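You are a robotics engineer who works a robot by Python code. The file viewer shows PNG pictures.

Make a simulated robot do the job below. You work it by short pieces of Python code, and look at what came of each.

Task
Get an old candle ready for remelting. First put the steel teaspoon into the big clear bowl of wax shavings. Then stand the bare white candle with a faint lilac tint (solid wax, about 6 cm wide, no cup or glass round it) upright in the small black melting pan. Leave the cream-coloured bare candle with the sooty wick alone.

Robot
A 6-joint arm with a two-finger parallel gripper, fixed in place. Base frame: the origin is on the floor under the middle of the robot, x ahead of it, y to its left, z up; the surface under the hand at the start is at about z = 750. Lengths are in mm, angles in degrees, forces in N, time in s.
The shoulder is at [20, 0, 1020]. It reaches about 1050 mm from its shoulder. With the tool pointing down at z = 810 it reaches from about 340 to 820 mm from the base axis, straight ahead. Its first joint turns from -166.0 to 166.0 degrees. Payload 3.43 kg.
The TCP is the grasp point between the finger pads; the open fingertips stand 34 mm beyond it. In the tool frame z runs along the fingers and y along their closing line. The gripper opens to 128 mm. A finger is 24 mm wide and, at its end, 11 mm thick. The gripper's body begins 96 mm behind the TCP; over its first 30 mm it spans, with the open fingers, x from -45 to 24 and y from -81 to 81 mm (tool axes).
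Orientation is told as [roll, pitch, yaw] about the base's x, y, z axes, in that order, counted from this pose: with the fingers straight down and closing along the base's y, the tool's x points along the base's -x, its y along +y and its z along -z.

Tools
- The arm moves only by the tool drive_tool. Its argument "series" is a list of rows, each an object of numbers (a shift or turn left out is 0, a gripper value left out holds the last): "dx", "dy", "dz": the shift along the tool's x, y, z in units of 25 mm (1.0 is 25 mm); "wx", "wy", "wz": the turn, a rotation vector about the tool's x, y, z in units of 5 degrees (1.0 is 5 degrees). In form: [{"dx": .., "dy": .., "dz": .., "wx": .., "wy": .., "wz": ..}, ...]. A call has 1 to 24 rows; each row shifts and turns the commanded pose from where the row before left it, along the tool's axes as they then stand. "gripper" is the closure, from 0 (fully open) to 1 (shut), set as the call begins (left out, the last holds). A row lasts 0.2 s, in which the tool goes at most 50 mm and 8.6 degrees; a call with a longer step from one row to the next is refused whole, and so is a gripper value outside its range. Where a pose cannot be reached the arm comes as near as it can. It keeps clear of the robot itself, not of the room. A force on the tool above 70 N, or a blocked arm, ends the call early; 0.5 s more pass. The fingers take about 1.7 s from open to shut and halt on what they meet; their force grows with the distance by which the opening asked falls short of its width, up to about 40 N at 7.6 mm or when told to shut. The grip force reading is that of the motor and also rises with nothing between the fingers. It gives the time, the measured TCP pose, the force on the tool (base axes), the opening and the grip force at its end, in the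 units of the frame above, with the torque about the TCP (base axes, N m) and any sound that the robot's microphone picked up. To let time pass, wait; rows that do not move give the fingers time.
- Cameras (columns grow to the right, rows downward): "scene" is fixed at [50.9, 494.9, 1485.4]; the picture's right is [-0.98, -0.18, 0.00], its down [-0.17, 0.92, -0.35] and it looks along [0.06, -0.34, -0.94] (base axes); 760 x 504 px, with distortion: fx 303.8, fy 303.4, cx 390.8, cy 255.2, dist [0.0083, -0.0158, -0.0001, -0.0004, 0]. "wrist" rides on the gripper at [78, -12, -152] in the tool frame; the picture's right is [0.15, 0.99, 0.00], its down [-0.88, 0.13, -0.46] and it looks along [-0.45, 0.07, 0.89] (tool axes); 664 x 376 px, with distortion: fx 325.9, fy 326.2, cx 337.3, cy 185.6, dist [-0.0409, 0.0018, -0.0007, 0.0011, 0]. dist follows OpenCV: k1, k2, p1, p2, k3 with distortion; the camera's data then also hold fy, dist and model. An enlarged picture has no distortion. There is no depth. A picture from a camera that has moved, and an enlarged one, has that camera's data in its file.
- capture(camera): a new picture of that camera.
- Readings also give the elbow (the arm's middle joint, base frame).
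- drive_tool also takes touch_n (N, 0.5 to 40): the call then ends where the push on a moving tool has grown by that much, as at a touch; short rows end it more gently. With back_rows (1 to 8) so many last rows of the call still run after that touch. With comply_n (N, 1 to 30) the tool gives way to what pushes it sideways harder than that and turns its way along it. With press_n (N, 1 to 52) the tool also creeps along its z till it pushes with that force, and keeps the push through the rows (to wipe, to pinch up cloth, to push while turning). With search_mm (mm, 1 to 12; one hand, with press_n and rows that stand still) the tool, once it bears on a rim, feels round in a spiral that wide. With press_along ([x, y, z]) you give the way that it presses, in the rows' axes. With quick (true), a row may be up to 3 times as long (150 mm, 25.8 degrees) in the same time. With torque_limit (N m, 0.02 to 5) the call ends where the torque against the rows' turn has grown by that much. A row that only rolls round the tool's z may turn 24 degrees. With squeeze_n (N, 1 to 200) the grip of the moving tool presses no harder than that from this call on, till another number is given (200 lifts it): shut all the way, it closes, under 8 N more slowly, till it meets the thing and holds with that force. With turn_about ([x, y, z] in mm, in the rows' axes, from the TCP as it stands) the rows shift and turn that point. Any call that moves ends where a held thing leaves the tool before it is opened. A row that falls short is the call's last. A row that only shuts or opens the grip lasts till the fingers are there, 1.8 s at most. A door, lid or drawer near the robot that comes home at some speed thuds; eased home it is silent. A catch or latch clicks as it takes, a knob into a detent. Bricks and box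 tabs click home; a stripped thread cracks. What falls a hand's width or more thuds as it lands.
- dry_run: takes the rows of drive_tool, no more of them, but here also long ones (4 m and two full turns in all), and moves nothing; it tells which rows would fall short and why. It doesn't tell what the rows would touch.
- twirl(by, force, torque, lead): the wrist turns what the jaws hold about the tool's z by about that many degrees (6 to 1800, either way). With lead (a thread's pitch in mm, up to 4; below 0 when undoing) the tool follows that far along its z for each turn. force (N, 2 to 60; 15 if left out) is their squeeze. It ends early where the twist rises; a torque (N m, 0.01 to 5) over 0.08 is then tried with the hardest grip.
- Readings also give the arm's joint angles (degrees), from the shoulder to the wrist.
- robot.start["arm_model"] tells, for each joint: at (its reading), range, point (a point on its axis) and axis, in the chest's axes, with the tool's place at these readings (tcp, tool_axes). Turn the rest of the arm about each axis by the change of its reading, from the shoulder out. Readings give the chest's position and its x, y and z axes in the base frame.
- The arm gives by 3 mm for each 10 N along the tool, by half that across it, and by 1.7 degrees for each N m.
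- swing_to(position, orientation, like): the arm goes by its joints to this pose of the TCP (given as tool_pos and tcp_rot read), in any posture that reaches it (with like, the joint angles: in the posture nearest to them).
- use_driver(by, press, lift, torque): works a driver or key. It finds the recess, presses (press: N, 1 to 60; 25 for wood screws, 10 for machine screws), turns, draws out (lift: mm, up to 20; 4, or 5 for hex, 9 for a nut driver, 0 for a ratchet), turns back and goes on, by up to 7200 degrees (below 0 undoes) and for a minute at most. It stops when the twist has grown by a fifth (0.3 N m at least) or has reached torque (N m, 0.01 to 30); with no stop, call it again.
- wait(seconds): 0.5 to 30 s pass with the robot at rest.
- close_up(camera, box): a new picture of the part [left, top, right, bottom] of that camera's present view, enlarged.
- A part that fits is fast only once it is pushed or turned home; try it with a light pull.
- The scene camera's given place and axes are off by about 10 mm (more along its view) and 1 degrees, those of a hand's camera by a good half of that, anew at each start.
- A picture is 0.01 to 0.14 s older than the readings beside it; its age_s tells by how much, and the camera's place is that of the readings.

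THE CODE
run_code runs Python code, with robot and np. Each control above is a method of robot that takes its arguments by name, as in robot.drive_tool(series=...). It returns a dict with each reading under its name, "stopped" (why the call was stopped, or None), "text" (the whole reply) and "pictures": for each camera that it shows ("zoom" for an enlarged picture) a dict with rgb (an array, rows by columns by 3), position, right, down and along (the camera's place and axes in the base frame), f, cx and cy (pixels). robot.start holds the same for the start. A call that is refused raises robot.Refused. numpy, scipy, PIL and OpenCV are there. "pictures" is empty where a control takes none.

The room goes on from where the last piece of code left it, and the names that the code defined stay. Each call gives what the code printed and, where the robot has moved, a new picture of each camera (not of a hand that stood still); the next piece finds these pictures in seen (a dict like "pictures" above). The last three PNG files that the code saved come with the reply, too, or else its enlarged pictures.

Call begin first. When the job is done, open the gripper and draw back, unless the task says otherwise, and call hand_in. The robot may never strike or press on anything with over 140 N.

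Request:
begin()

```text
The code runs in /workdir/runs/start0.
clock: 0.0
tool_pos: [355.1, 398.4, 1072.0]
tcp_rot: [0.0, 0.0, 0.0]
wrist_force: [-0.2, 0.5, -0.3]
wrist_torque: [-0.02, -0.01, -0.02]
grip_width: 128.2
grip_force: 0.0
joint angles: [-50.0, 12.4, 0.0, 94.1, 0.0, 73.5, 50.0]
elbow: [102.6, 92.4, 1399.9]
chest position: [0.1, -0.8, 1017.3]
chest axes: [[1.0, 0.0, -0.0002], [0.0, 1.0, -0.0001], [0.0002, 0.0001, 1.0]]
at 0 s; pictures: scene, wrist
```

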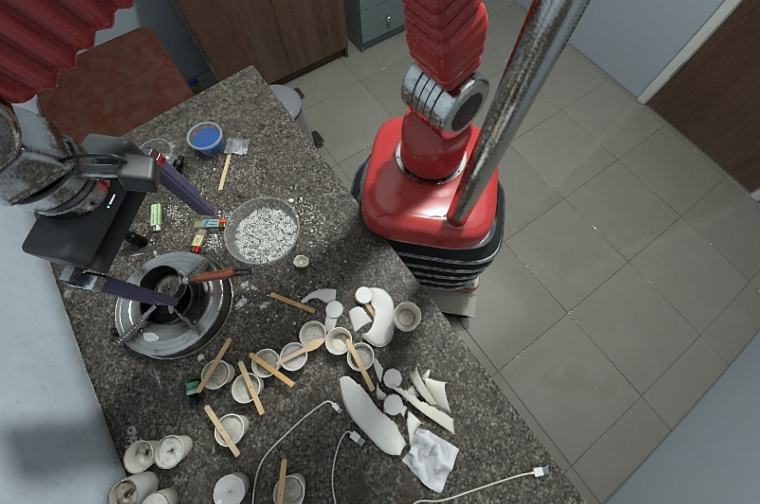

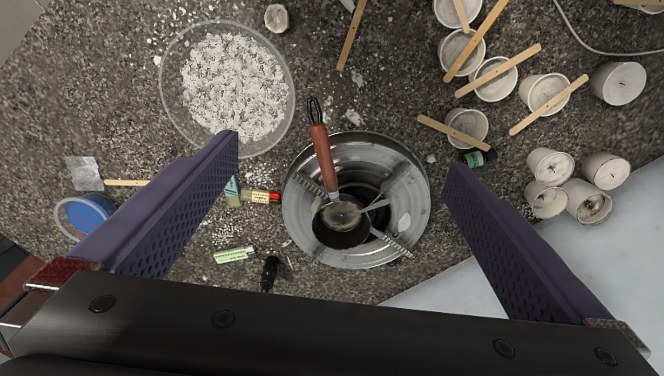

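```python
print(robot.start.keys())
for k,v in robot.start['pictures'].items():
    print(k,{a:b for a,b in v.items() if a!='rgb'})
print(robot.start['arm_model'])
r=robot.close_up(camera='wrist',box=[260,80,450,280])
from PIL import Image
Image.fromarray(r['pictures']['zoom']['rgb']).save('a.png')
print({a:b for a,b in r['pictures']['zoom'].items() if a!='rgb'})
r=robot.close_up(camera='wrist',box=[480,40,664,240])
Image.fromarray(r['pictures']['zoom']['rgb']).save('b.png')
r=robot.close_up(camera='scene',box=[90,230,270,380])
Image.fromarray(r['pictures']['zoom']['rgb']).save('c.png')
```

```text
dict_keys(['stopped', 'text', 'clock', 'tool_pos', 'tcp_rot', 'wrist_force', 'wrist_torque', 'grip_width', 'grip_force', 'joint angles', 'elbow', 'chest position', 'chest axes', 'pictures', 'arm_model'])
scene {'position': array([  50.9,  494.9, 1485.4]), 'right': array([-0.9834, -0.1813,  0.    ]), 'down': array([-0.17  ,  0.9219, -0.3482]), 'along': array([ 0.0631, -0.3424, -0.9374]), 'f': 303.8, 'cx': 390.8, 'cy': 255.2, 'fy': 303.4, 'dist': array([ 0.0083, -0.0158, -0.0001, -0.0004,  0.    ]), 'model': 'radial', 'age_s': 0.101}
wrist {'position': array([ 278.8,  388.1, 1225.4]), 'right': array([-1.463e-01,  9.892e-01,  5.000e-04]), 'down': array([0.8807, 0.13  , 0.4555]), 'along': array([ 0.4506,  0.0671, -0.8902]), 'f': 325.9, 'cx': 337.3, 'cy': 185.6, 'fy': 326.2, 'dist': array([-0.0409,  0.0018, -0.0007,  0.0011,  0.    ]), 'model': 'radial', 'age_s': 0.044}
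{'at': [-49.95, 12.4, 0.0, 94.13, 0.0, 73.46, 49.95], 'range': [[-164.0, 164.0], [-84.0, 118.0], [0.0, 0.0], [2.0, 147.0], [-164.0, 164.0], [-115.0, 115.0], [-172.0, 172.0]], 'point': [[19.8, 0.0, -173.5], [19.8, -0.1, 1.5], [36.3, 19.6, 118.2], [99.9, 95.4, 382.0], [186.5, 198.4, 383.9], [355.0, 398.8, 306.2], [355.0, 398.8, 236.2]], 'axis': [[0.0002, 0.0001, -1.0], [-0.7655, 0.6434, -0.0001], [0.0, 0.0, 0.0], [-0.7655, 0.6434, -0.0001], [0.6169, 0.7339, -0.2843], [-0.7655, 0.6434, -0.0002], [0.0003, 0.0001, -1.0]], 'slides': [False, False, False, False, False, False, False], 'tcp': [355.1, 398.9, 55.2], 'tool_axes': [[-1.0, -0.0001, -0.0003], [-0.0001, 1.0, 0.0001], [0.0003, 0.0001, -1.0]]}
{'position': array([ 278.8,  388.1, 1225.4]), 'right': array([-1.463e-01,  9.892e-01,  5.000e-04]), 'down': array([0.8807, 0.13  , 0.4555]), 'along': array([ 0.4506,  0.0671, -0.8902]), 'f': 609.5, 'cx': 298.5, 'cy': 198.7, 'age_s': 0.044}
at 0 s; pictures: a.png, b.png, c.png
```

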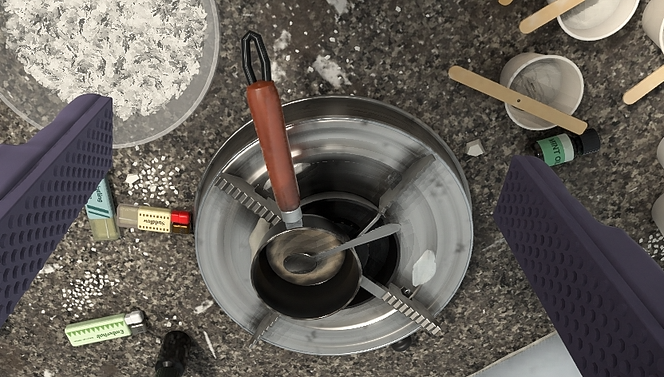

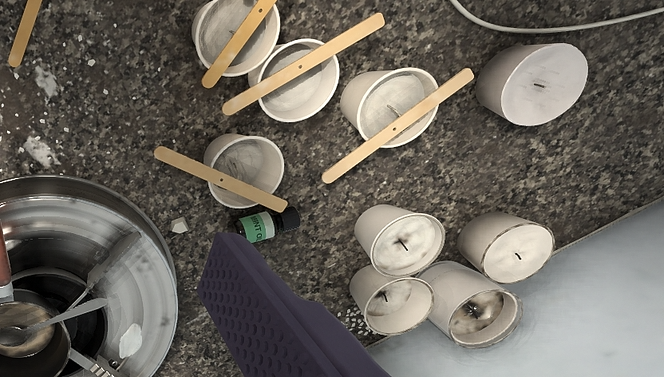

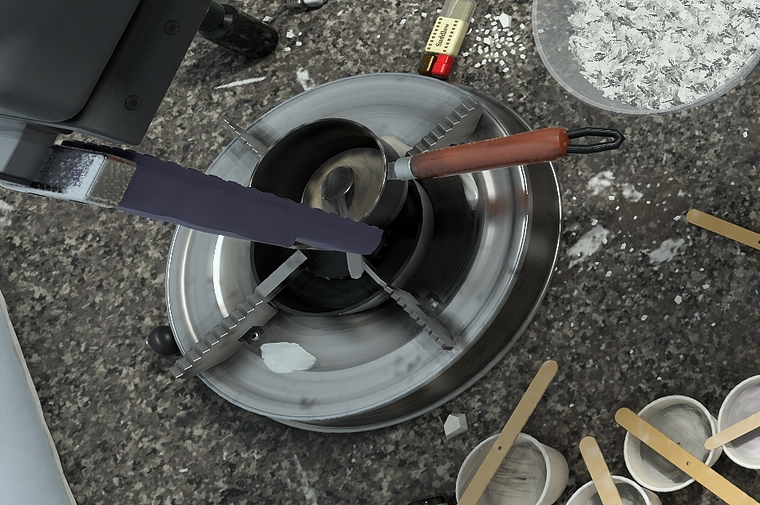

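```python
import cv2, numpy as np
from PIL import Image
from scipy.spatial.transform import Rotation as Rot
np.set_printoptions(precision=2,suppress=True)
def ray(p,u,v):
    if 'dist' in p and p.get('dist') is not None:
        K=np.array([[p['f'],0,p['cx']],[0,p.get('fy',p['f']),p['cy']],[0,0,1]])
        x,y=cv2.undistortPoints(np.array([[[u,v]]],float),K,np.array(p['dist'],float))[0,0]
    else:
        x=(u-p['cx'])/p['f'];y=(v-p['cy'])/p.get('fy',p['f'])
    d=np.array(p['along'])+x*np.array(p['right'])+y*np.array(p['down'])
    return np.array(p['position'],float),d/np.linalg.norm(d)
def atz(p,u,v,z):
    o,d=ray(p,u,v);return o+d*(z-o[2])/d[2]
def tri(*obs):
    A=np.zeros((3,3));b=np.zeros(3);rs=[]
    for p,u,v in obs:
        o,d=ray(p,u,v);M=np.eye(3)-np.outer(d,d);A+=M;b+=M@o;rs.append((o,M))
    X=np.linalg.solve(A,b)
    return X,[round(float(np.linalg.norm(M@(X-o))),1) for o,M in rs]
def proj(p,X):
    X=np.atleast_2d(np.array(X,float))-p['position']
    c=np.stack([X@p['right'],X@p['down'],X@p['along']],1)
    K=np.array([[p['f'],0,p['cx']],[0,p.get('fy',p['f']),p['cy']],[0,0,1]])
    dist=np.array(p['dist'],float) if p.get('dist') is not None else np.zeros(5)
    return cv2.projectPoints(c,np.zeros(3),np.zeros(3),K,dist)[0][:,0]
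def zoom(cam,box,name=None):
    r=robot.close_up(camera=cam,box=box);p=r['pictures']['zoom']
    if name: Image.fromarray(p['rgb']).save(name)
    return p
R0=np.diag([-1.,1,-1])
def Rof(rpy): return Rot.from_euler('xyz',rpy,degrees=True).as_matrix()@R0
def rpyof(R): return Rot.from_matrix(R@R0.T).as_euler('xyz',degrees=True)
S0=robot.start['pictures']['scene'];W0=robot.start['pictures']['wrist']
z1=zoom('wrist',[300,165,410,265],'a.png')
z2=zoom('scene',[130,250,220,335],'b.png')
z3=zoom('scene',[100,400,320,504],'c.png')
```

```text
at 0 s; pictures: a.png, b.png, c.png
```

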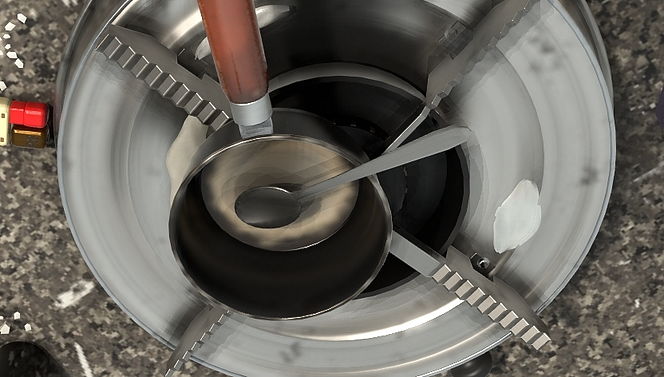

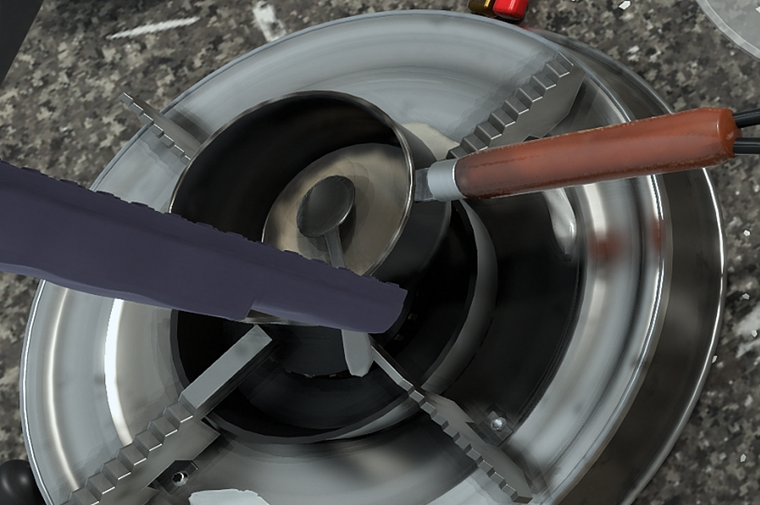

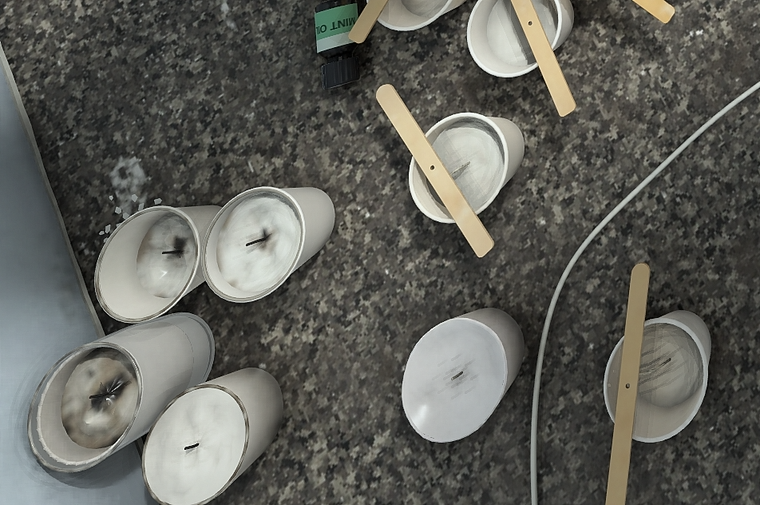

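```python
print('handle end',tri((z1,469,135),(z2,358,376)))
print('spoon bowl',tri((z1,267,207),(z2,326,205)))
print('neck',tri((z1,300,197),(z2,332,233)))
print('pan attach',tri((z1,257,135),(z2,417,185)))
print('support end',tri((z1,392,240),(z2,264,333)))
print('lilac wick',tri((W0,620,84),(z3,458,376)))
print('handle hook',tri((W0,312,97),(S0,251,272)))
print('small candle',tri((W0,276,16),(S0,301,261)))
print('stick end',tri((W0,339,70),(S0,272,295)))
print('stick end',tri((W0,104,182),(S0,221,190)))
for u,v in [(227,20),(227,158),(158,90),(296,90)]:print(atz(W0,u,v,810))
```

```text
handle end (array([441.91, 472.07, 940.89]), [9.9, 9.9])
spoon bowl (array([479.17, 422.71, 933.14]), [11.2, 11.2])
neck (array([473.85, 431.17, 933.25]), [10.7, 10.7])
pan attach (array([441.51, 414.41, 953.6 ]), [9.0, 9.0])
support end (array([501.76, 464.61, 907.21]), [9.9, 9.9])
lilac wick (array([297.39, 755.79, 813.39]), [5.6, 5.6])
handle hook (array([342.7 , 374.91, 933.3 ]), [0.1, 0.1])
small candle (array([281.89, 322.48, 866.57]), [5.5, 5.5])
stick end (array([327.84, 397.06, 845.15]), [0.5, 0.5])
stick end (array([ 364.93,  282.46, 1075.61]), [5.3, 5.3])
[296.18 262.43 810.  ]
[469.07 262.56 810.  ]
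[388.19 175.29 810.  ]
[364.02 348.71 810.  ]
at 0 s; pictures: none, as the robot has not moved
```

```python
print('wall',[atz(W0,u,v,750) for u,v in [(380,303),(470,258),(664,166)]])
print('wall',[atz(S0,u,v,750) for u,v in [(52,270),(80,350),(112,440)]])
print('edge',[atz(S0,u,v,750) for u,v in [(253,67),(400,260),(585,500)]])
print('lilac',atz(W0,620,84,820),atz(z3,458,376,820))
state={'r':robot.start}
def cur():
    r=state['r'];return np.array(r['tool_pos'],float),Rof(r['tcp_rot'])
def rows_to(P,R=None,step=30,ang=6,P0=None,Ra=None,nmin=1):
    if P0 is None: P0,Ra=cur()
    if R is None: R=Ra
    P=np.array(P,float)
    rv=Rot.from_matrix(Ra.T@R).as_rotvec()
    n=max(nmin,int(np.ceil(np.linalg.norm(P-P0)/step)),int(np.ceil(np.degrees(np.linalg.norm(rv))/ang)))
    rows=[];Rk=Ra.copy();w=np.degrees(rv)/n/5
    for i in range(n):
        d=Rk.T@(P-P0)/n/25
        rows.append(dict(dx=float(d[0]),dy=float(d[1]),dz=float(d[2]),wx=float(w[0]),wy=float(w[1]),wz=float(w[2])))
        Rk=Rk@Rot.from_rotvec(rv/n).as_matrix()
    return rows
def show(r):
    print('t',r['clock'],'pos',r['tool_pos'],'rot',r['tcp_rot'],'F',r['wrist_force'],'T',r['wrist_torque'],'w',r['grip_width'],'gf',r['grip_force'],'stop',r['stopped'], 'J',r.get('joint angles'))
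    for k in r:
        if 'sound' in k or 'heard' in k: print(k,r[k])
def drive(rows,**kw):
    r=robot.drive_tool(series=rows,**kw);state['r']=r;show(r);return r
def move(P,R=None,step=30,ang=6,nmin=1,**kw):
    rows=rows_to(P,R,step,ang,nmin=nmin)
    for i in range(0,len(rows),24):
        r=drive(rows[i:i+24],**kw)
        if r['stopped']: break
    return r
def cap(cam='wrist',name=None):
    p=robot.capture(camera=cam)['pictures'][cam]
    if name: Image.fromarray(p['rgb']).save(name)
    return p
print(robot.dry_run(series=rows_to([420,280,1072]))['text'])
```

```text
wall [array([770.77, 548.37, 750.  ]), array([633.43, 691.03, 750.  ]), array([404.96, 953.15, 750.  ])]
wall [array([949.77, 424.34, 750.  ]), array([771.43, 590.72, 750.  ]), array([607.66, 747.3 , 750.  ])]
edge [array([ 677.25, -353.31,  750.  ]), array([ 74.79, 234.95, 750.  ]), array([-377.25,  670.75,  750.  ])]
lilac [293.02 744.83 820.  ] [299.95 757.04 820.  ]
every row is in reach
at 0 s; pictures: scene, wrist
```

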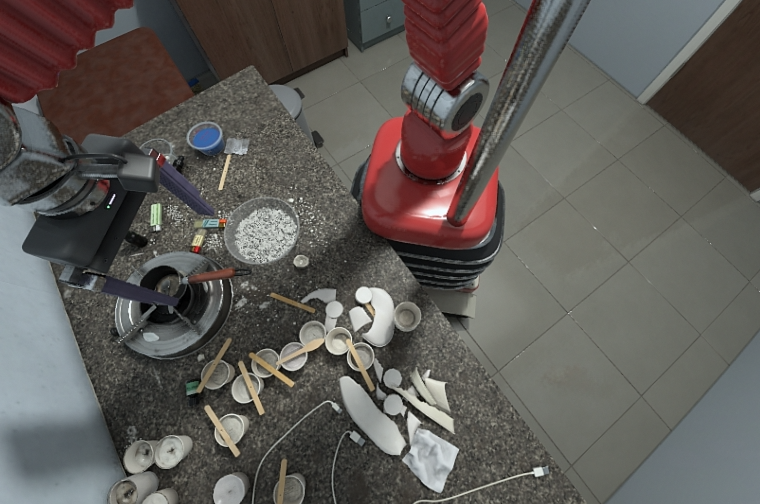

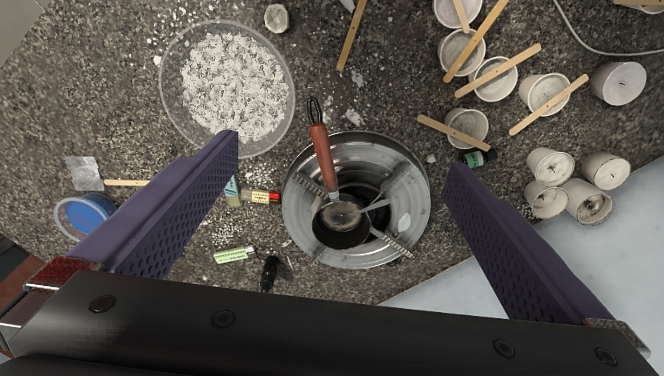

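```python
move([470,300,1072],Rof([0,0,0]))
W1=cap('wrist')
def zoom_at(X,half,name=None,cam='wrist',p=None):
    if p is None: p=cap(cam)
    u,v=proj(p,X)[0]
    H,Wd=p['rgb'].shape[:2]
    hx=half*Wd/H
    box=[max(0,u-hx),max(0,v-half),min(Wd,u+hx),min(H,v+half)]
    return zoom(cam,[int(b) for b in box],name)
a1=zoom_at([480,440,890],50,'a.png',p=W1)
S1=cap('scene')
s1=zoom('scene',[130,250,220,335],'b.png')
```

```text
t 2.4 pos [471.4, 299.9, 1073.9] rot [0.0, 0.0, 0.0] F [0.3, -0.6, -0.3] T [0.04, -0.01, 0.0] w 128.2 gf 0.1 stop None J [-33.7, 15.2, 0.0, 90.2, 0.0, 74.6, 33.7]
at 2 s; pictures: scene, wrist, a.png, b.png
```

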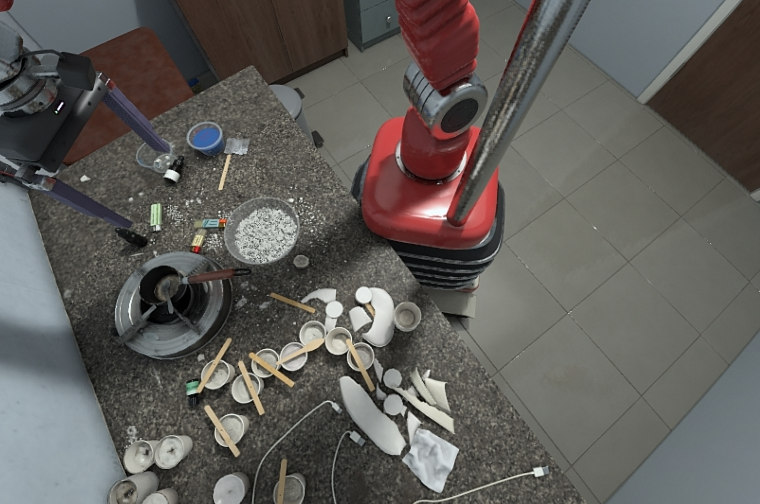

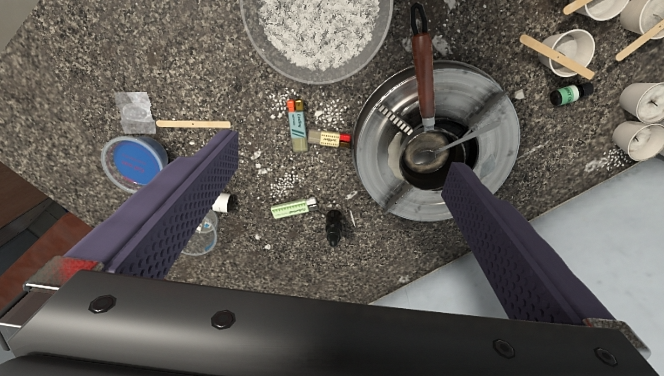

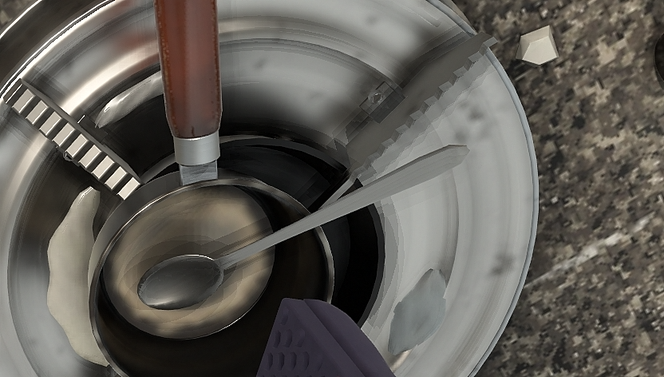

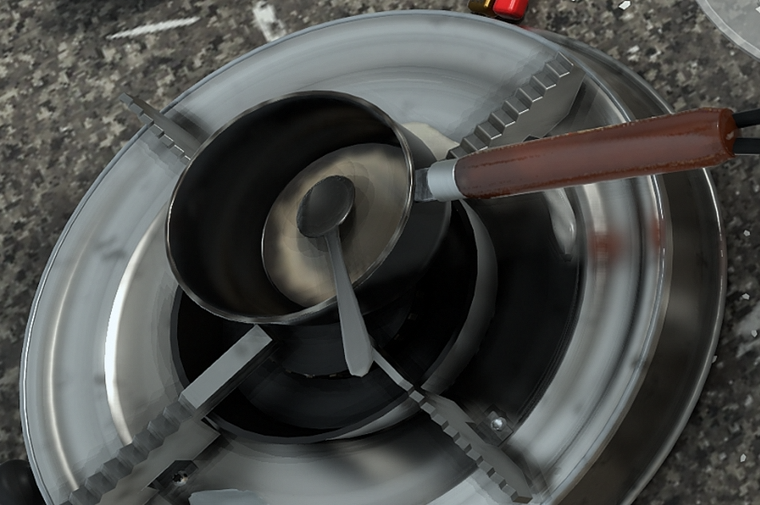

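```python
print('handle end',tri((z1,469,135),(a1,467,152)))
print('neck',tri((z1,300,197),(a1,222,263)))
print('attach',tri((z1,257,135),(a1,199,182)))
print('stick end',tri((W0,104,182),(W1,157,123)))
move([400,530,1072],Rof([0,0,0]))
W2=cap('wrist')
a2=zoom_at([480,440,890],55,'a.png',p=W2)
c2=zoom_at([297,750,800],55,'b.png',p=W2)
```

```text
handle end (array([465.67, 482.91, 877.39]), [0.7, 0.7])
neck (array([526.25, 437.82, 831.58]), [0.7, 0.7])
attach (array([495.09, 417.13, 844.03]), [0.2, 0.2])
stick end (array([566.47,  41.6 , 755.34]), [0.2, 0.2])
t 4.8 pos [399.8, 530.6, 1071.5] rot [-0.1, 0.0, 0.0] F [-0.5, -0.2, -0.4] T [0.0, -0.01, 0.01] w 128.2 gf 0.1 stop None J [-54.5, 32.7, 0.0, 64.5, 0.0, 82.9, 54.5]
at 5 s; pictures: scene, wrist, a.png, b.png
```

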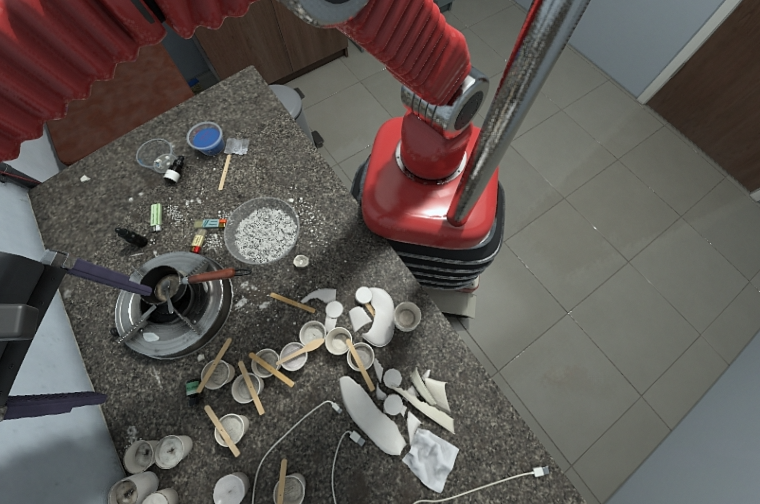

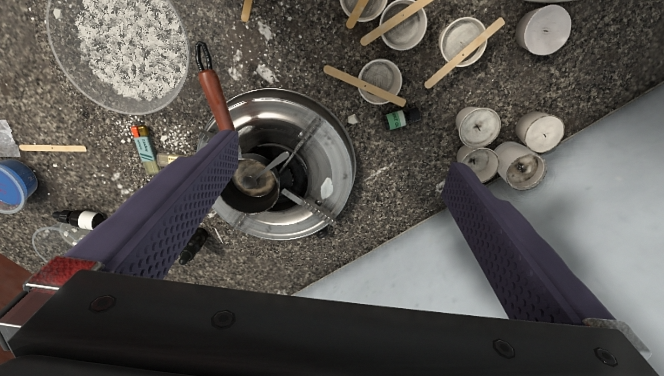

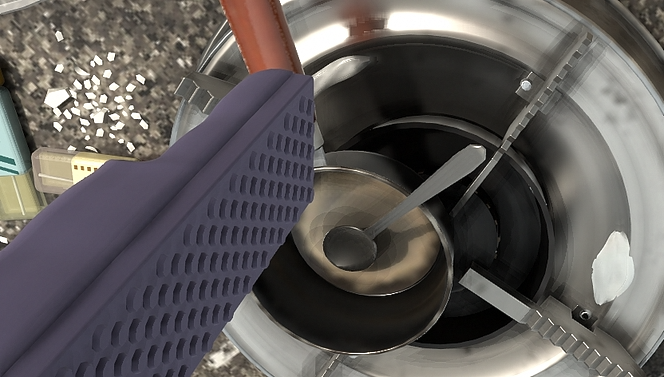

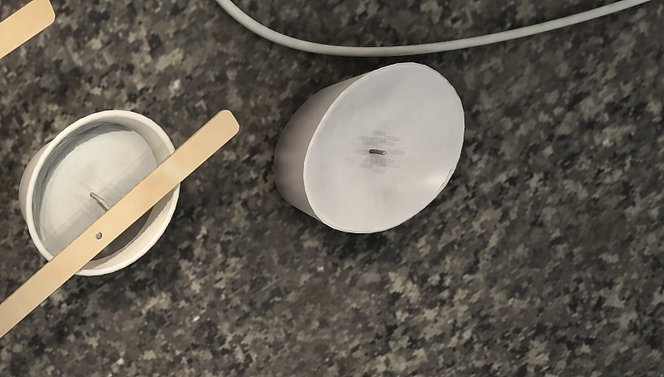

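```python
print('handle end',tri((z1,469,135),(a1,467,152),(a2,481,149)))
print('neck',tri((z1,300,197),(a1,222,263),(a2,369,233)))
print('tip',tri((z1,234,211),(a1,139,295),(a2,329,262)))
print('support end',tri((z1,434,273),(a2,528,320)))
print('wick',tri((W0,620,84),(c2,377,152)))
print('hook',tri((W0,312,97),(W1,417,3),(W2,201,41)))
print('stick end',tri((W0,104,182),(W1,157,123),(W2,19,147)))
from scipy.optimize import least_squares
def fitcircle(obs,x0):
    def res(x):
        out=[]
        for p,pts in obs:
            for u,v in pts:
                X=atz(p,u,v,x[2]);out.append(np.hypot(X[0]-x[0],X[1]-x[1])-x[3])
        return out
    s=least_squares(res,x0);return s.x,np.round(s.fun,1)
print('rim',fitcircle([(z1,[(169,220),(280,319),(392,225),(280,135),(200,159),(360,290),(200,290)]),(a1,[(89,300),(220,179),(333,280),(130,210),(300,207)]),(a2,[(453,260),(350,355),(330,167),(410,193),(270,320)])],[530,430,860,42]))
print('floor',fitcircle([(z1,[(201,185),(280,250),(358,190),(230,234),(330,234)]),(a1,[(103,280),(180,338),(274,250),(240,315)]),(a2,[(370,296),(441,245),(310,270)])],[530,430,820,35]))
```

```text
handle end (array([465.66, 483.66, 875.61]), [1.3, 0.3, 1.2])
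neck (array([525.98, 437.91, 831.01]), [1.1, 0.4, 1.0])
tip (array([550.13, 416.97, 811.71]), [1.3, 0.8, 1.1])
support end (array([570.99, 503.2 , 806.36]), [0.6, 0.6])
wick (array([293.47, 777.43, 783.5 ]), [0.9, 0.9])
hook (array([363.72, 371.01, 830.37]), [1.6, 0.9, 1.1])
stick end (array([568.18,  39.03, 750.64]), [1.1, 0.1, 1.1])
rim (array([534.38, 431.88, 843.05,  41.91]), array([-0.1,  0.6, -0.2, -1.7,  0.3,  0.1,  0.1, -0.4,  0.1,  0.5,  1.8,
       -0.3,  0.4, -0.8, -0.2,  0.1, -0.5]))
floor (array([534.  , 432.03, 811.63,  31.55]), array([-0. ,  0.8, -0.3,  0.2,  0.3, -0. , -0.6,  0. , -0.5, -0.2,  0.5,
       -0.1]))
at 5 s; pictures: none, as the robot has not moved
```

```python
Rs=Rof([0,0,-37.2])
move([483,471,1040],Rs,gripper=0.69)
W3=cap('wrist');a3=zoom_at([505,452,845],60,'a.png',p=W3)
move([483,471,960],Rs)
W4=cap('wrist');a4=zoom_at([505,452,850],75,'b.png',p=W4)
```

```text
t 6.7 pos [481.5, 471.6, 1038.1] rot [0.2, 0.3, -37.3] F [0.3, 0.6, -0.4] T [-0.01, 0.0, 0.0] w 40.0 gf 0.0 stop None J [-45.6, 34.3, 0.0, 66.4, 0.3, 79.2, 82.7]
t 7.7 pos [482.6, 470.0, 960.4] rot [-0.2, -0.1, -37.2] F [0.5, 0.0, -0.8] T [0.02, 0.02, -0.03] w 40.0 gf 0.1 stop None J [-45.5, 36.7, 0.0, 73.8, -0.1, 69.8, 82.7]
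at 8 s; pictures: scene, wrist, a.png, b.png
```

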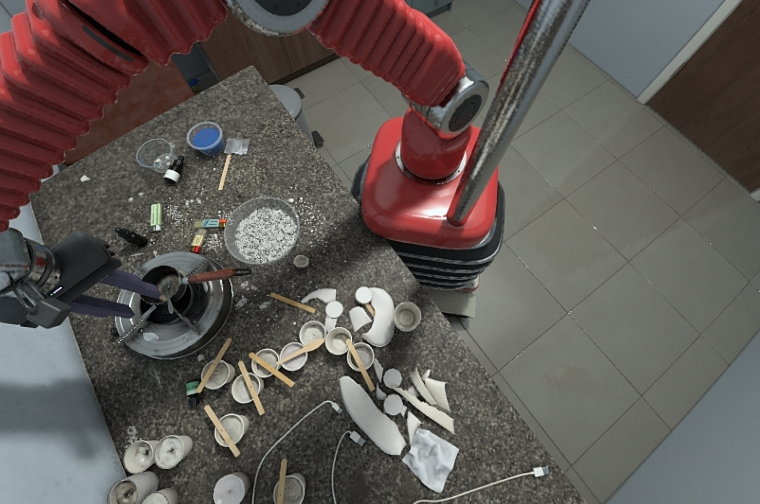

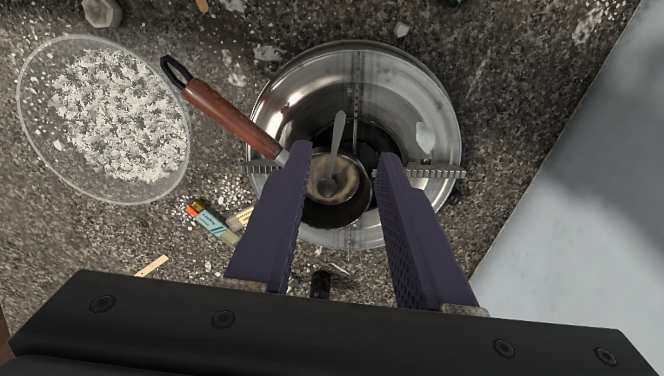

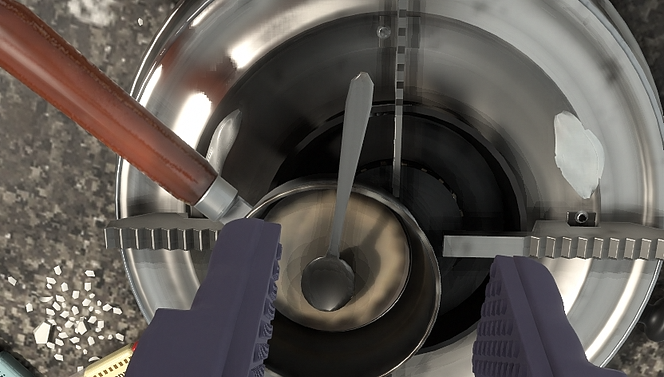

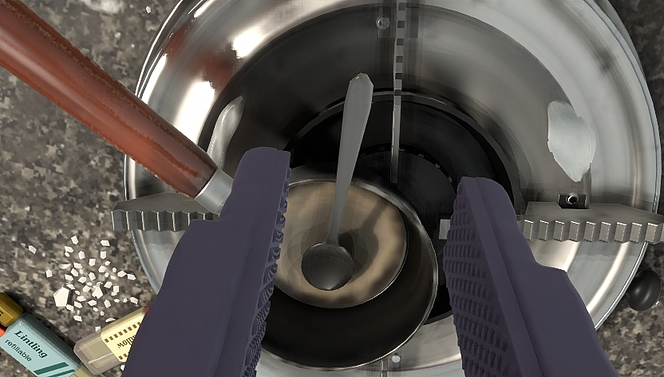

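```python
print('handle end',tri((z1,469,135),(a1,467,152),(a2,481,149),(a3,363,72),(a4,363,73)))
print('handle end',tri((a3,363,72),(a4,363,73)))
print('neck',tri((z1,300,197),(a1,222,263),(a2,369,233),(a3,333,256),(a4,332,243)))
P,R=cur()
for y in (-20,20):
  for x in (12,-12):
    print(x,y,proj(a4,P+R@np.array([x,y,34]))[0],proj(W4,P+R@np.array([x,y,34]))[0])
for u,v in [(290,153),(461,177)]:
    X=atz(a4,u,v,P[2]-34);print(R.T@(X-P))
for z in (875,): print(R.T@(atz(a4,363,73,z)-P), R.T@(atz(a4,332,243,831)-P))
print('bowl',fitcircle([(W0,[(158,80),(225,20),(296,95),(245,157),(180,37),(275,45),(185,139)]),(W2,[(46,20),(80,94),(130,114),(190,60),(170,98)]),(W4,[(17,90),(75,34),(150,68),(192,150),(140,208),(60,177)]),(W1,[(320,83),(260,50),(380,48)])],[385,255,810,85]))
b4=zoom('wrist',[0,20,220,220],'a.png')
```

```text
handle end (array([466.82, 483.6 , 874.88]), [0.8, 1.1, 2.0, 1.8, 0.8])
handle end (array([471.55, 481.48, 857.3 ]), [0.0, 0.0])
neck (array([527.74, 437.35, 831.28]), [1.2, 1.8, 2.7, 3.2, 2.1])
12 -20 [270.79 146.21] [304.51 139.7 ]
-12 -20 [261.3  234.79] [300.66 175.42]
12 20 [432.92 169.01] [369.86 148.87]
-12 20 [415.18 255.29] [362.71 183.7 ]
[ 10.94 -15.19  34.03]
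[10.99 27.25 33.89]
[20.27  1.94 85.36] [-57.88   2.33 129.49]
bowl (array([383.15, 264.  , 812.  ,  85.08]), array([ 1.9,  1.7,  1.4, -1.7, -1.8,  2.6,  1.8, -0.8,  1.4, -2.2,  2.2,
       -4.4, -2.2, -0.9, -2.5,  3. ,  6.9, -0.4, -2.5, -3.6, -0.2]))
at 8 s; pictures: a.png
```

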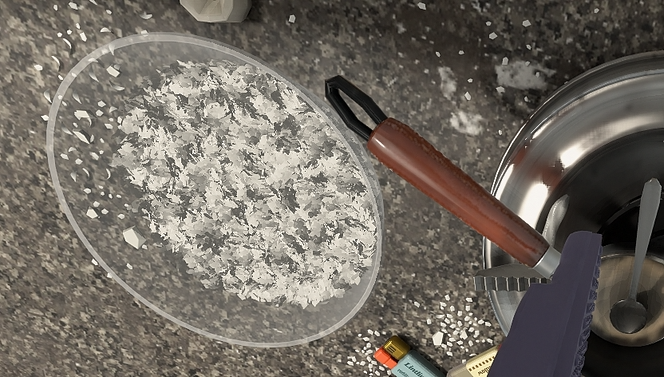

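```python
move([440,440,1020],Rof([0,0,-85]));W5=cap('wrist');a5=zoom_at([515,445,840],60,'a.png',p=W5)
move([430,470,1020],Rof([0,0,45]));W6=cap('wrist');a6=zoom_at([515,445,840],60,'b.png',p=W6)
views=[W0,W1,W2,W3,W4,W5,W6]
sift=cv2.SIFT_create(4000,contrastThreshold=0.02)
def feats(p):
    g=cv2.cvtColor(p['rgb'],cv2.COLOR_RGB2GRAY)
    g=cv2.resize(g,None,fx=2,fy=2,interpolation=cv2.INTER_CUBIC)
    k,d=sift.detectAndCompute(g,None)
    pts=(np.array([q.pt for q in k])+0.5)/2-0.5
    m=pts[:,1]<265+pts[:,0]*0.08
    return pts[m],d[m]
F=[feats(p) for p in views]
def normpts(p,pts):
    K=np.array([[p['f'],0,p['cx']],[0,p.get('fy',p['f']),p['cy']],[0,0,1]])
    dist=np.array(p['dist'],float) if p.get('dist') is not None else np.zeros(5)
    n=cv2.undistortPoints(np.array(pts,float)[:,None,:],K,dist)[:,0]
    return np.c_[n,np.ones(len(n))]
def Rc(p): return np.stack([p['right'],p['down'],p['along']],1)
def toplane(p,n,z,x=np.zeros(6)):
    R=Rc(p);o=p['position']+R@x[:3];d=n@(R@Rot.from_rotvec(np.radians(x[3:6])).as_matrix()).T
    return o+d*((z-o[2])/d[:,2])[:,None]
M=[]
bf=cv2.BFMatcher()
for i in range(len(views)):
  for j in range(i+1,len(views)):
    ms=[a for a,b in bf.knnMatch(F[i][1],F[j][1],k=2) if a.distance<0.75*b.distance]
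    if not ms: continue
    ni=normpts(views[i],F[i][0][[m.queryIdx for m in ms]]);nj=normpts(views[j],F[j][0][[m.trainIdx for m in ms]])
    e=(toplane(views[i],ni,750)-toplane(views[j],nj,750))[:,:2]
    ok=np.linalg.norm(e,axis=1)<25
    if ok.sum()>8:
        med=np.median(e[ok],0);ok&=np.linalg.norm(e-med,axis=1)<6
        M.append((i,j,ni[ok],nj[ok]));print(i,j,ok.sum(),med)
```

```text
t 9.8 pos [442.3, 440.7, 1018.8] rot [0.4, 0.1, -85.0] F [0.2, 0.1, -0.1] T [0.05, -0.01, -0.02] w 40.0 gf 0.0 stop None J [-46.4, 26.5, 0.0, 81.7, -0.3, 71.6, 131.4]
t 14.6 pos [428.2, 471.5, 1023.7] rot [0.0, 0.2, 45.3] F [-0.5, 0.2, 0.0] T [0.0, 0.0, 0.02] w 40.0 gf 0.1 stop None J [-49.1, 28.6, 0.0, 77.7, 0.0, 73.7, 3.7]
0 1 536 [0.97 0.45]
0 2 342 [1.42 0.05]
0 3 293 [-3.23  1.15]
0 4 185 [-2.56  0.13]
0 5 195 [-5.26  6.11]
0 6 334 [5.24 2.87]
1 2 394 [ 0.22 -0.8 ]
1 3 411 [-4.63  1.35]
1 4 338 [-3.76  0.46]
1 5 184 [-7.37  6.54]
1 6 447 [3.85 2.74]
2 3 408 [-4.7  2.5]
2 4 377 [-3.97  1.76]
2 5 236 [-7.12  6.31]
2 6 282 [4.18 2.8 ]
3 4 903 [ 0.68 -0.5 ]
3 5 536 [-2.76  4.97]
3 6 178 [8.74 1.33]
4 5 454 [-3.51  5.24]
4 6 152 [7.89 1.62]
5 6 210 [11.7  -3.14]
at 15 s; pictures: scene, wrist, a.png, b.png
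```

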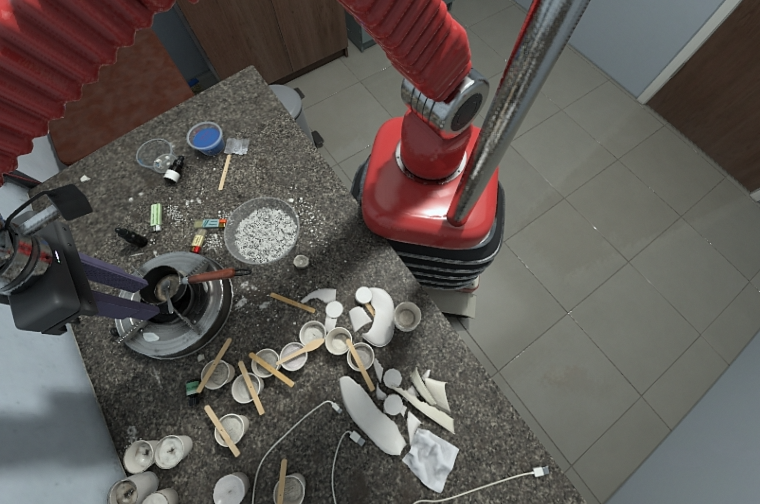

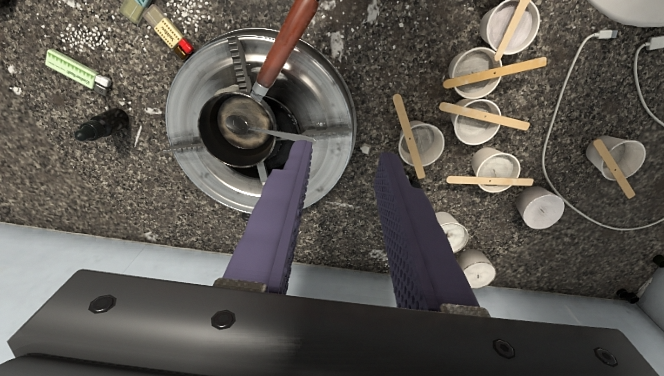

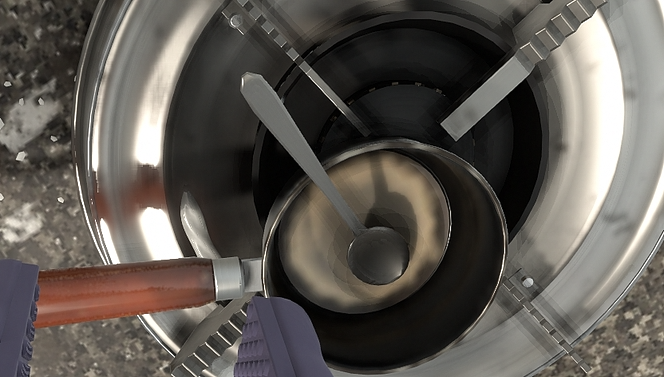

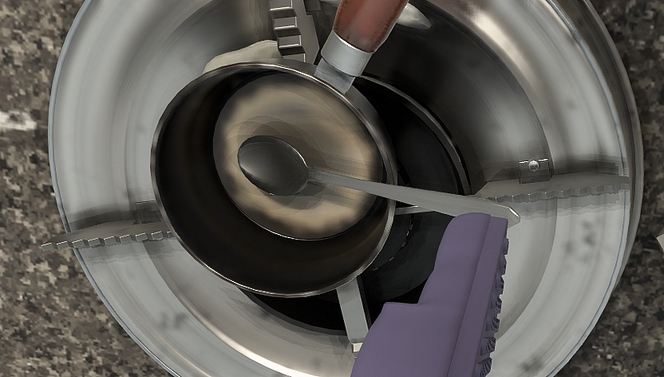

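```python
def res(x):
    out=[]
    dv=x[7:].reshape(-1,6)
    for i,j,ni,nj in M:
        s=slice(None,None,max(1,len(ni)//100))
        out.append((toplane(views[i],ni[s],x[6],x[:6]+dv[i])-toplane(views[j],nj[s],x[6],x[:6]+dv[j]))[:,:2].ravel())
    return np.concatenate(out+[x[:3]/5,x[3:6]/0.6,[(x[6]-750)/2],(dv/np.array([.3,.3,.3,.06,.06,.06])).ravel()])
s=least_squares(res,np.r_[np.zeros(6),750,np.zeros(6*len(views))],loss='soft_l1',f_scale=1.0)
print(s.x[:7],np.median(np.abs(s.fun)));print(s.x[7:].reshape(-1,6))
XC=s.x[:6].copy()
def C(p):
    q=dict(p);R=Rc(p);q['position']=p['position']+R@XC[:3];R2=R@Rot.from_rotvec(np.radians(XC[3:6])).as_matrix()
    q['right'],q['down'],q['along']=R2.T;return q
def triC(*obs): return tri(*[(C(p),u,v) for p,u,v in obs])
def fitC(obs,x0): return fitcircle([(C(p),pts) for p,pts in obs],x0)
P4=np.array([482.6,470.0,960.4]);R4=Rof([-0.2,-0.1,-37.2])
for u,v in [(290,153),(461,177)]:
    X=atz(C(a4),u,v,P4[2]-34);print(R4.T@(X-P4))
print('handle end',triC((z1,469,135),(a1,467,152),(a2,481,149),(a3,363,72),(a4,363,73),(a5,245,74),(a6,520,219)))
print('neck',triC((z1,300,197),(a1,222,263),(a2,369,233),(a3,333,256),(a4,332,243),(a5,361,232),(a6,309,174)))
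rimobs=[(z1,[(169,220),(280,319),(392,225),(280,135),(200,159),(360,290),(200,290)]),(a1,[(89,300),(220,179),(333,280),(130,210),(300,207)]),(a2,[(453,260),(350,355),(330,167),(410,193),(270,320)]),(a5,[(263,260),(395,140),(507,245),(370,375),(470,170)]),(a6,[(152,160),(250,62),(398,190),(290,298),(200,262)])]
print('rim',fitC(rimobs,[530,430,860,42]))
print('floor',fitC([(z1,[(201,185),(280,250),(358,190),(230,234),(330,234)]),(a1,[(103,280),(180,338),(274,250),(240,315)]),(a2,[(370,296),(441,245),(310,270)]),(a5,[(279,245),(350,313),(450,215),(385,151)]),(a6,[(214,145),(305,240),(280,75)])],[530,430,820,35]))
print('bowl',fitC([(W0,[(158,80),(225,20),(296,95),(245,157),(180,37),(275,45),(185,139)]),(W2,[(46,20),(80,94),(130,114),(190,60),(170,98)]),(b4,[(46,145),(150,32),(260,55),(384,240),(275,347),(150,295)]),(W1,[(320,83),(260,50),(380,48)])],[385,255,810,85]))
```

```text
[ -2.83  -3.09   3.31  -0.22  -0.35  -0.32 750.52] 0.16378864594514653
[[ 0.11 -0.52  0.08  0.01  0.   -0.01]
 [ 0.6   0.09  0.37 -0.07  0.02  0.06]
 [ 0.04  0.11 -0.65  0.02 -0.06 -0.04]
 [-0.31 -0.36  0.7   0.04  0.   -0.  ]
 [-0.49  0.36 -0.07 -0.03 -0.02 -0.03]
 [ 0.19 -0.11  0.05  0.03  0.01 -0.  ]
 [-0.13  0.19 -0.99 -0.02  0.02  0.04]]
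[ 12.27 -19.26  34.05]
[12.52 22.21 33.9 ]
handle end (array([465.84, 478.49, 871.  ]), [2.0, 1.0, 0.0, 0.1, 1.3, 0.4, 1.1])
neck (array([527.14, 431.89, 827.99]), [1.3, 1.1, 0.9, 1.1, 0.5, 1.0, 0.5])
rim (array([533.94, 425.97, 841.94,  41.62]), array([-0.4,  0.7,  0.2, -1.5,  0. ,  0.3,  0. ,  0.3,  0.3, -0.6,  2.4,
       -0.8,  1.4,  0.4, -1. ,  0.3, -0.2, -0.6, -0.1, -0.2,  0.9, -1.6,
       -1.4, -0.4,  1.5,  0.5, -0.7]))
floor (array([534.57, 426.09, 809.67,  31.25]), array([-0.2,  0.8,  0.2,  0.1,  0.5,  0.5, -1.1, -0.5, -1.4,  0.7,  1.3,
        0.3,  0.3,  0.5, -0.1, -0.7, -1.3,  0.5, -0.4]))
bowl (array([382.77, 258.78, 808.32,  85.58]), array([ 2.5, -0.6,  0.1, -0.2, -3. ,  0.3,  4. ,  0.5,  4.7,  0. ,  0.8,
       -4.1,  1.1,  0.6,  2.5,  0.6,  1.2, -6.3, -1.5, -2.3, -0.9]))
at 15 s; pictures: none, as the robot has not moved
```

```python
G=np.array([481.1,466.9,882.])
move([G[0],G[1],1000],Rs)
move([G[0],G[1],925],Rs)
W7=cap('wrist');a7=zoom_at([490,460,855],75,'a.png',p=W7)
move(G,Rs,step=10,touch_n=4)
W8=cap('wrist');a8=zoom_at([490,460,855],85,'b.png',p=W8)
```

```text
t 17.9 pos [481.2, 465.9, 999.3] rot [0.2, -0.1, -37.5] F [0.4, 0.0, -0.3] T [0.0, 0.0, 0.01] w 40.0 gf 0.0 stop None J [-45.3, 34.4, 0.0, 71.8, -0.1, 73.6, 82.9]
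t 18.9 pos [480.2, 467.3, 923.5] rot [-0.2, 0.2, -36.9] F [0.1, 0.3, -0.3] T [0.0, 0.01, 0.01] w 40.0 gf 0.0 stop None J [-45.3, 37.8, 0.0, 77.3, 0.2, 65.2, 82.1]
t 21.0 pos [483.3, 466.7, 883.2] rot [0.1, -0.1, -37.4] F [0.0, 0.0, 0.2] T [0.01, -0.02, -0.01] w 40.0 gf 0.0 stop None J [-45.3, 40.1, 0.0, 79.4, -0.1, 60.5, 82.7]
at 21 s; pictures: scene, wrist, a.png, b.png
```

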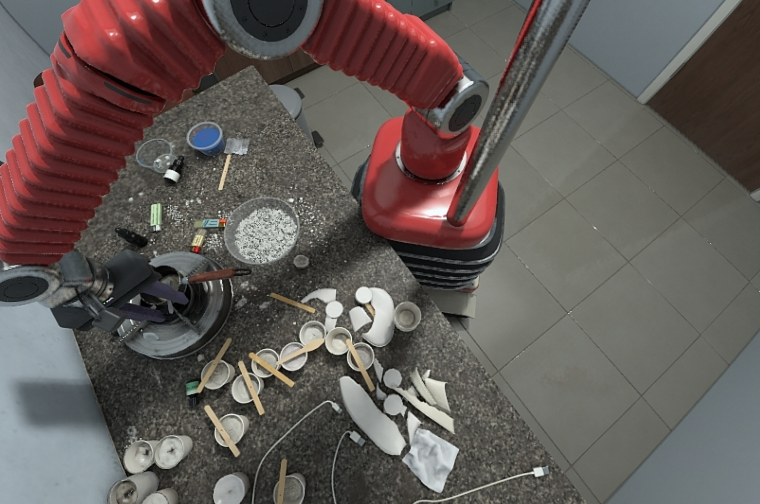

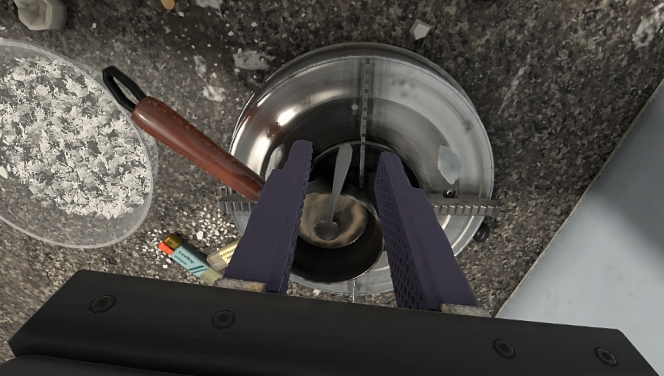

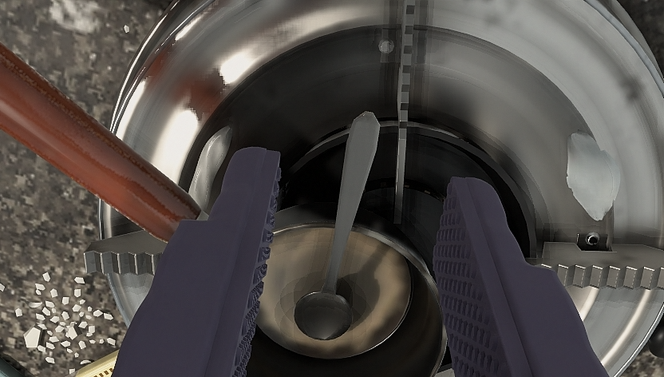

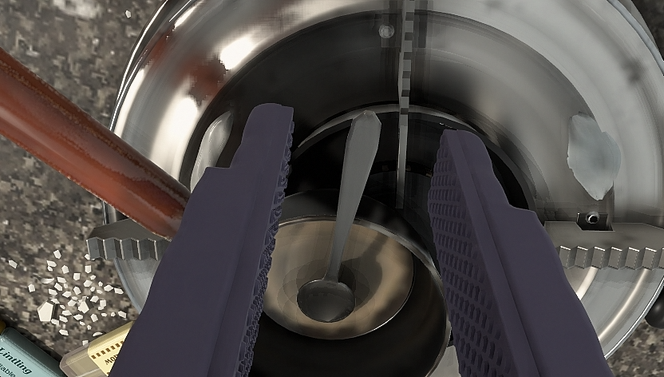

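```python
drive([{}]*5,gripper=0.86,squeeze_n=15)
drive([{}]*8,gripper=1.0,squeeze_n=15)
W9=cap('wrist');a9=zoom_at([490,460,855],85,'b.png',p=W9)
```

```text
t 23.6 pos [482.0, 466.0, 884.5] rot [0.0, 0.0, -37.4] F [0.3, -0.4, 0.7] T [0.02, 0.01, 0.03] w 18.1 gf 0.0 stop None J [-45.3, 40.1, 0.0, 79.4, -0.1, 60.6, 82.7]
t 26.2 pos [482.0, 466.0, 884.5] rot [-0.1, -0.1, -37.4] F [0.3, 0.2, -0.1] T [0.02, 0.0, 0.0] w 6.6 gf 24.2 stop None J [-45.3, 40.1, 0.0, 79.3, 0.0, 60.6, 82.7]
at 26 s; pictures: scene, wrist, b.png
```

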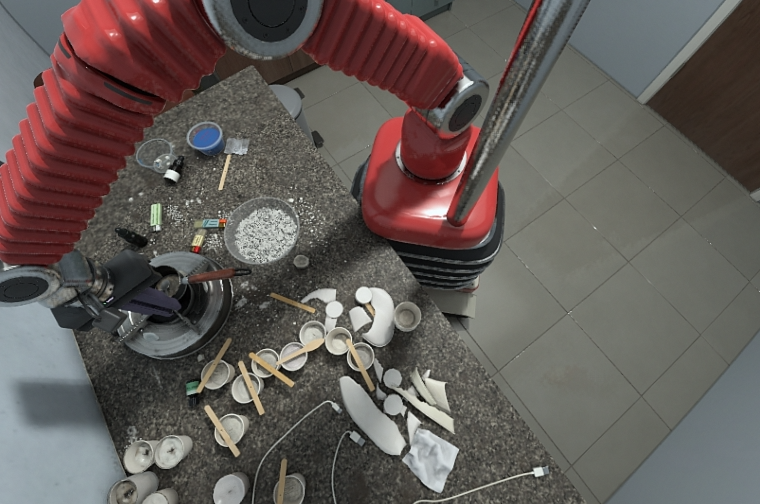

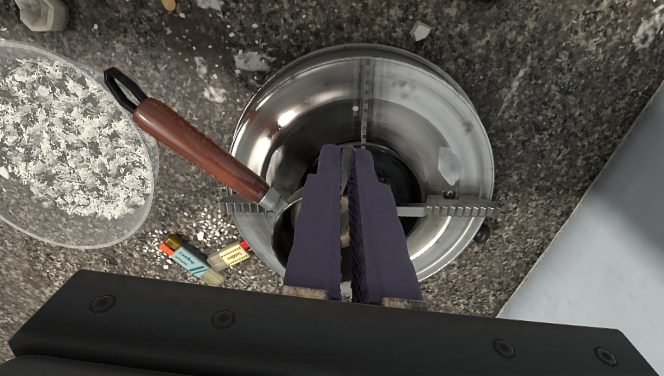

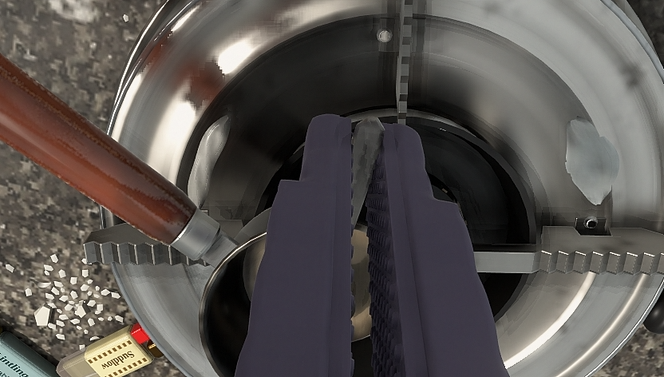

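```python
P,R=cur()
move(P+[0,0,20],R,step=5,touch_n=4)
a10=zoom('wrist',[230,100,470,260],'a.png')
move(P+[0,0,100],R,step=15)
a11=zoom('wrist',[230,100,470,260],'b.png')
s2=zoom('scene',[90,230,240,350],'c.png')
```

```text
t 27.5 pos [482.7, 465.9, 903.3] rot [0.0, -0.1, -37.4] F [-0.3, 0.1, -0.9] T [0.03, -0.04, 0.01] w 6.6 gf 24.1 stop None J [-45.2, 38.9, 0.0, 78.4, 0.0, 62.7, 82.6]
t 29.0 pos [481.5, 464.7, 985.2] rot [0.0, -0.1, -37.4] F [0.4, 0.1, -0.6] T [0.0, 0.02, -0.01] w 6.6 gf 23.6 stop None J [-45.2, 34.9, 0.0, 73.0, 0.0, 72.0, 82.6]
at 29 s; pictures: scene, wrist, a.png, b.png, c.png
```

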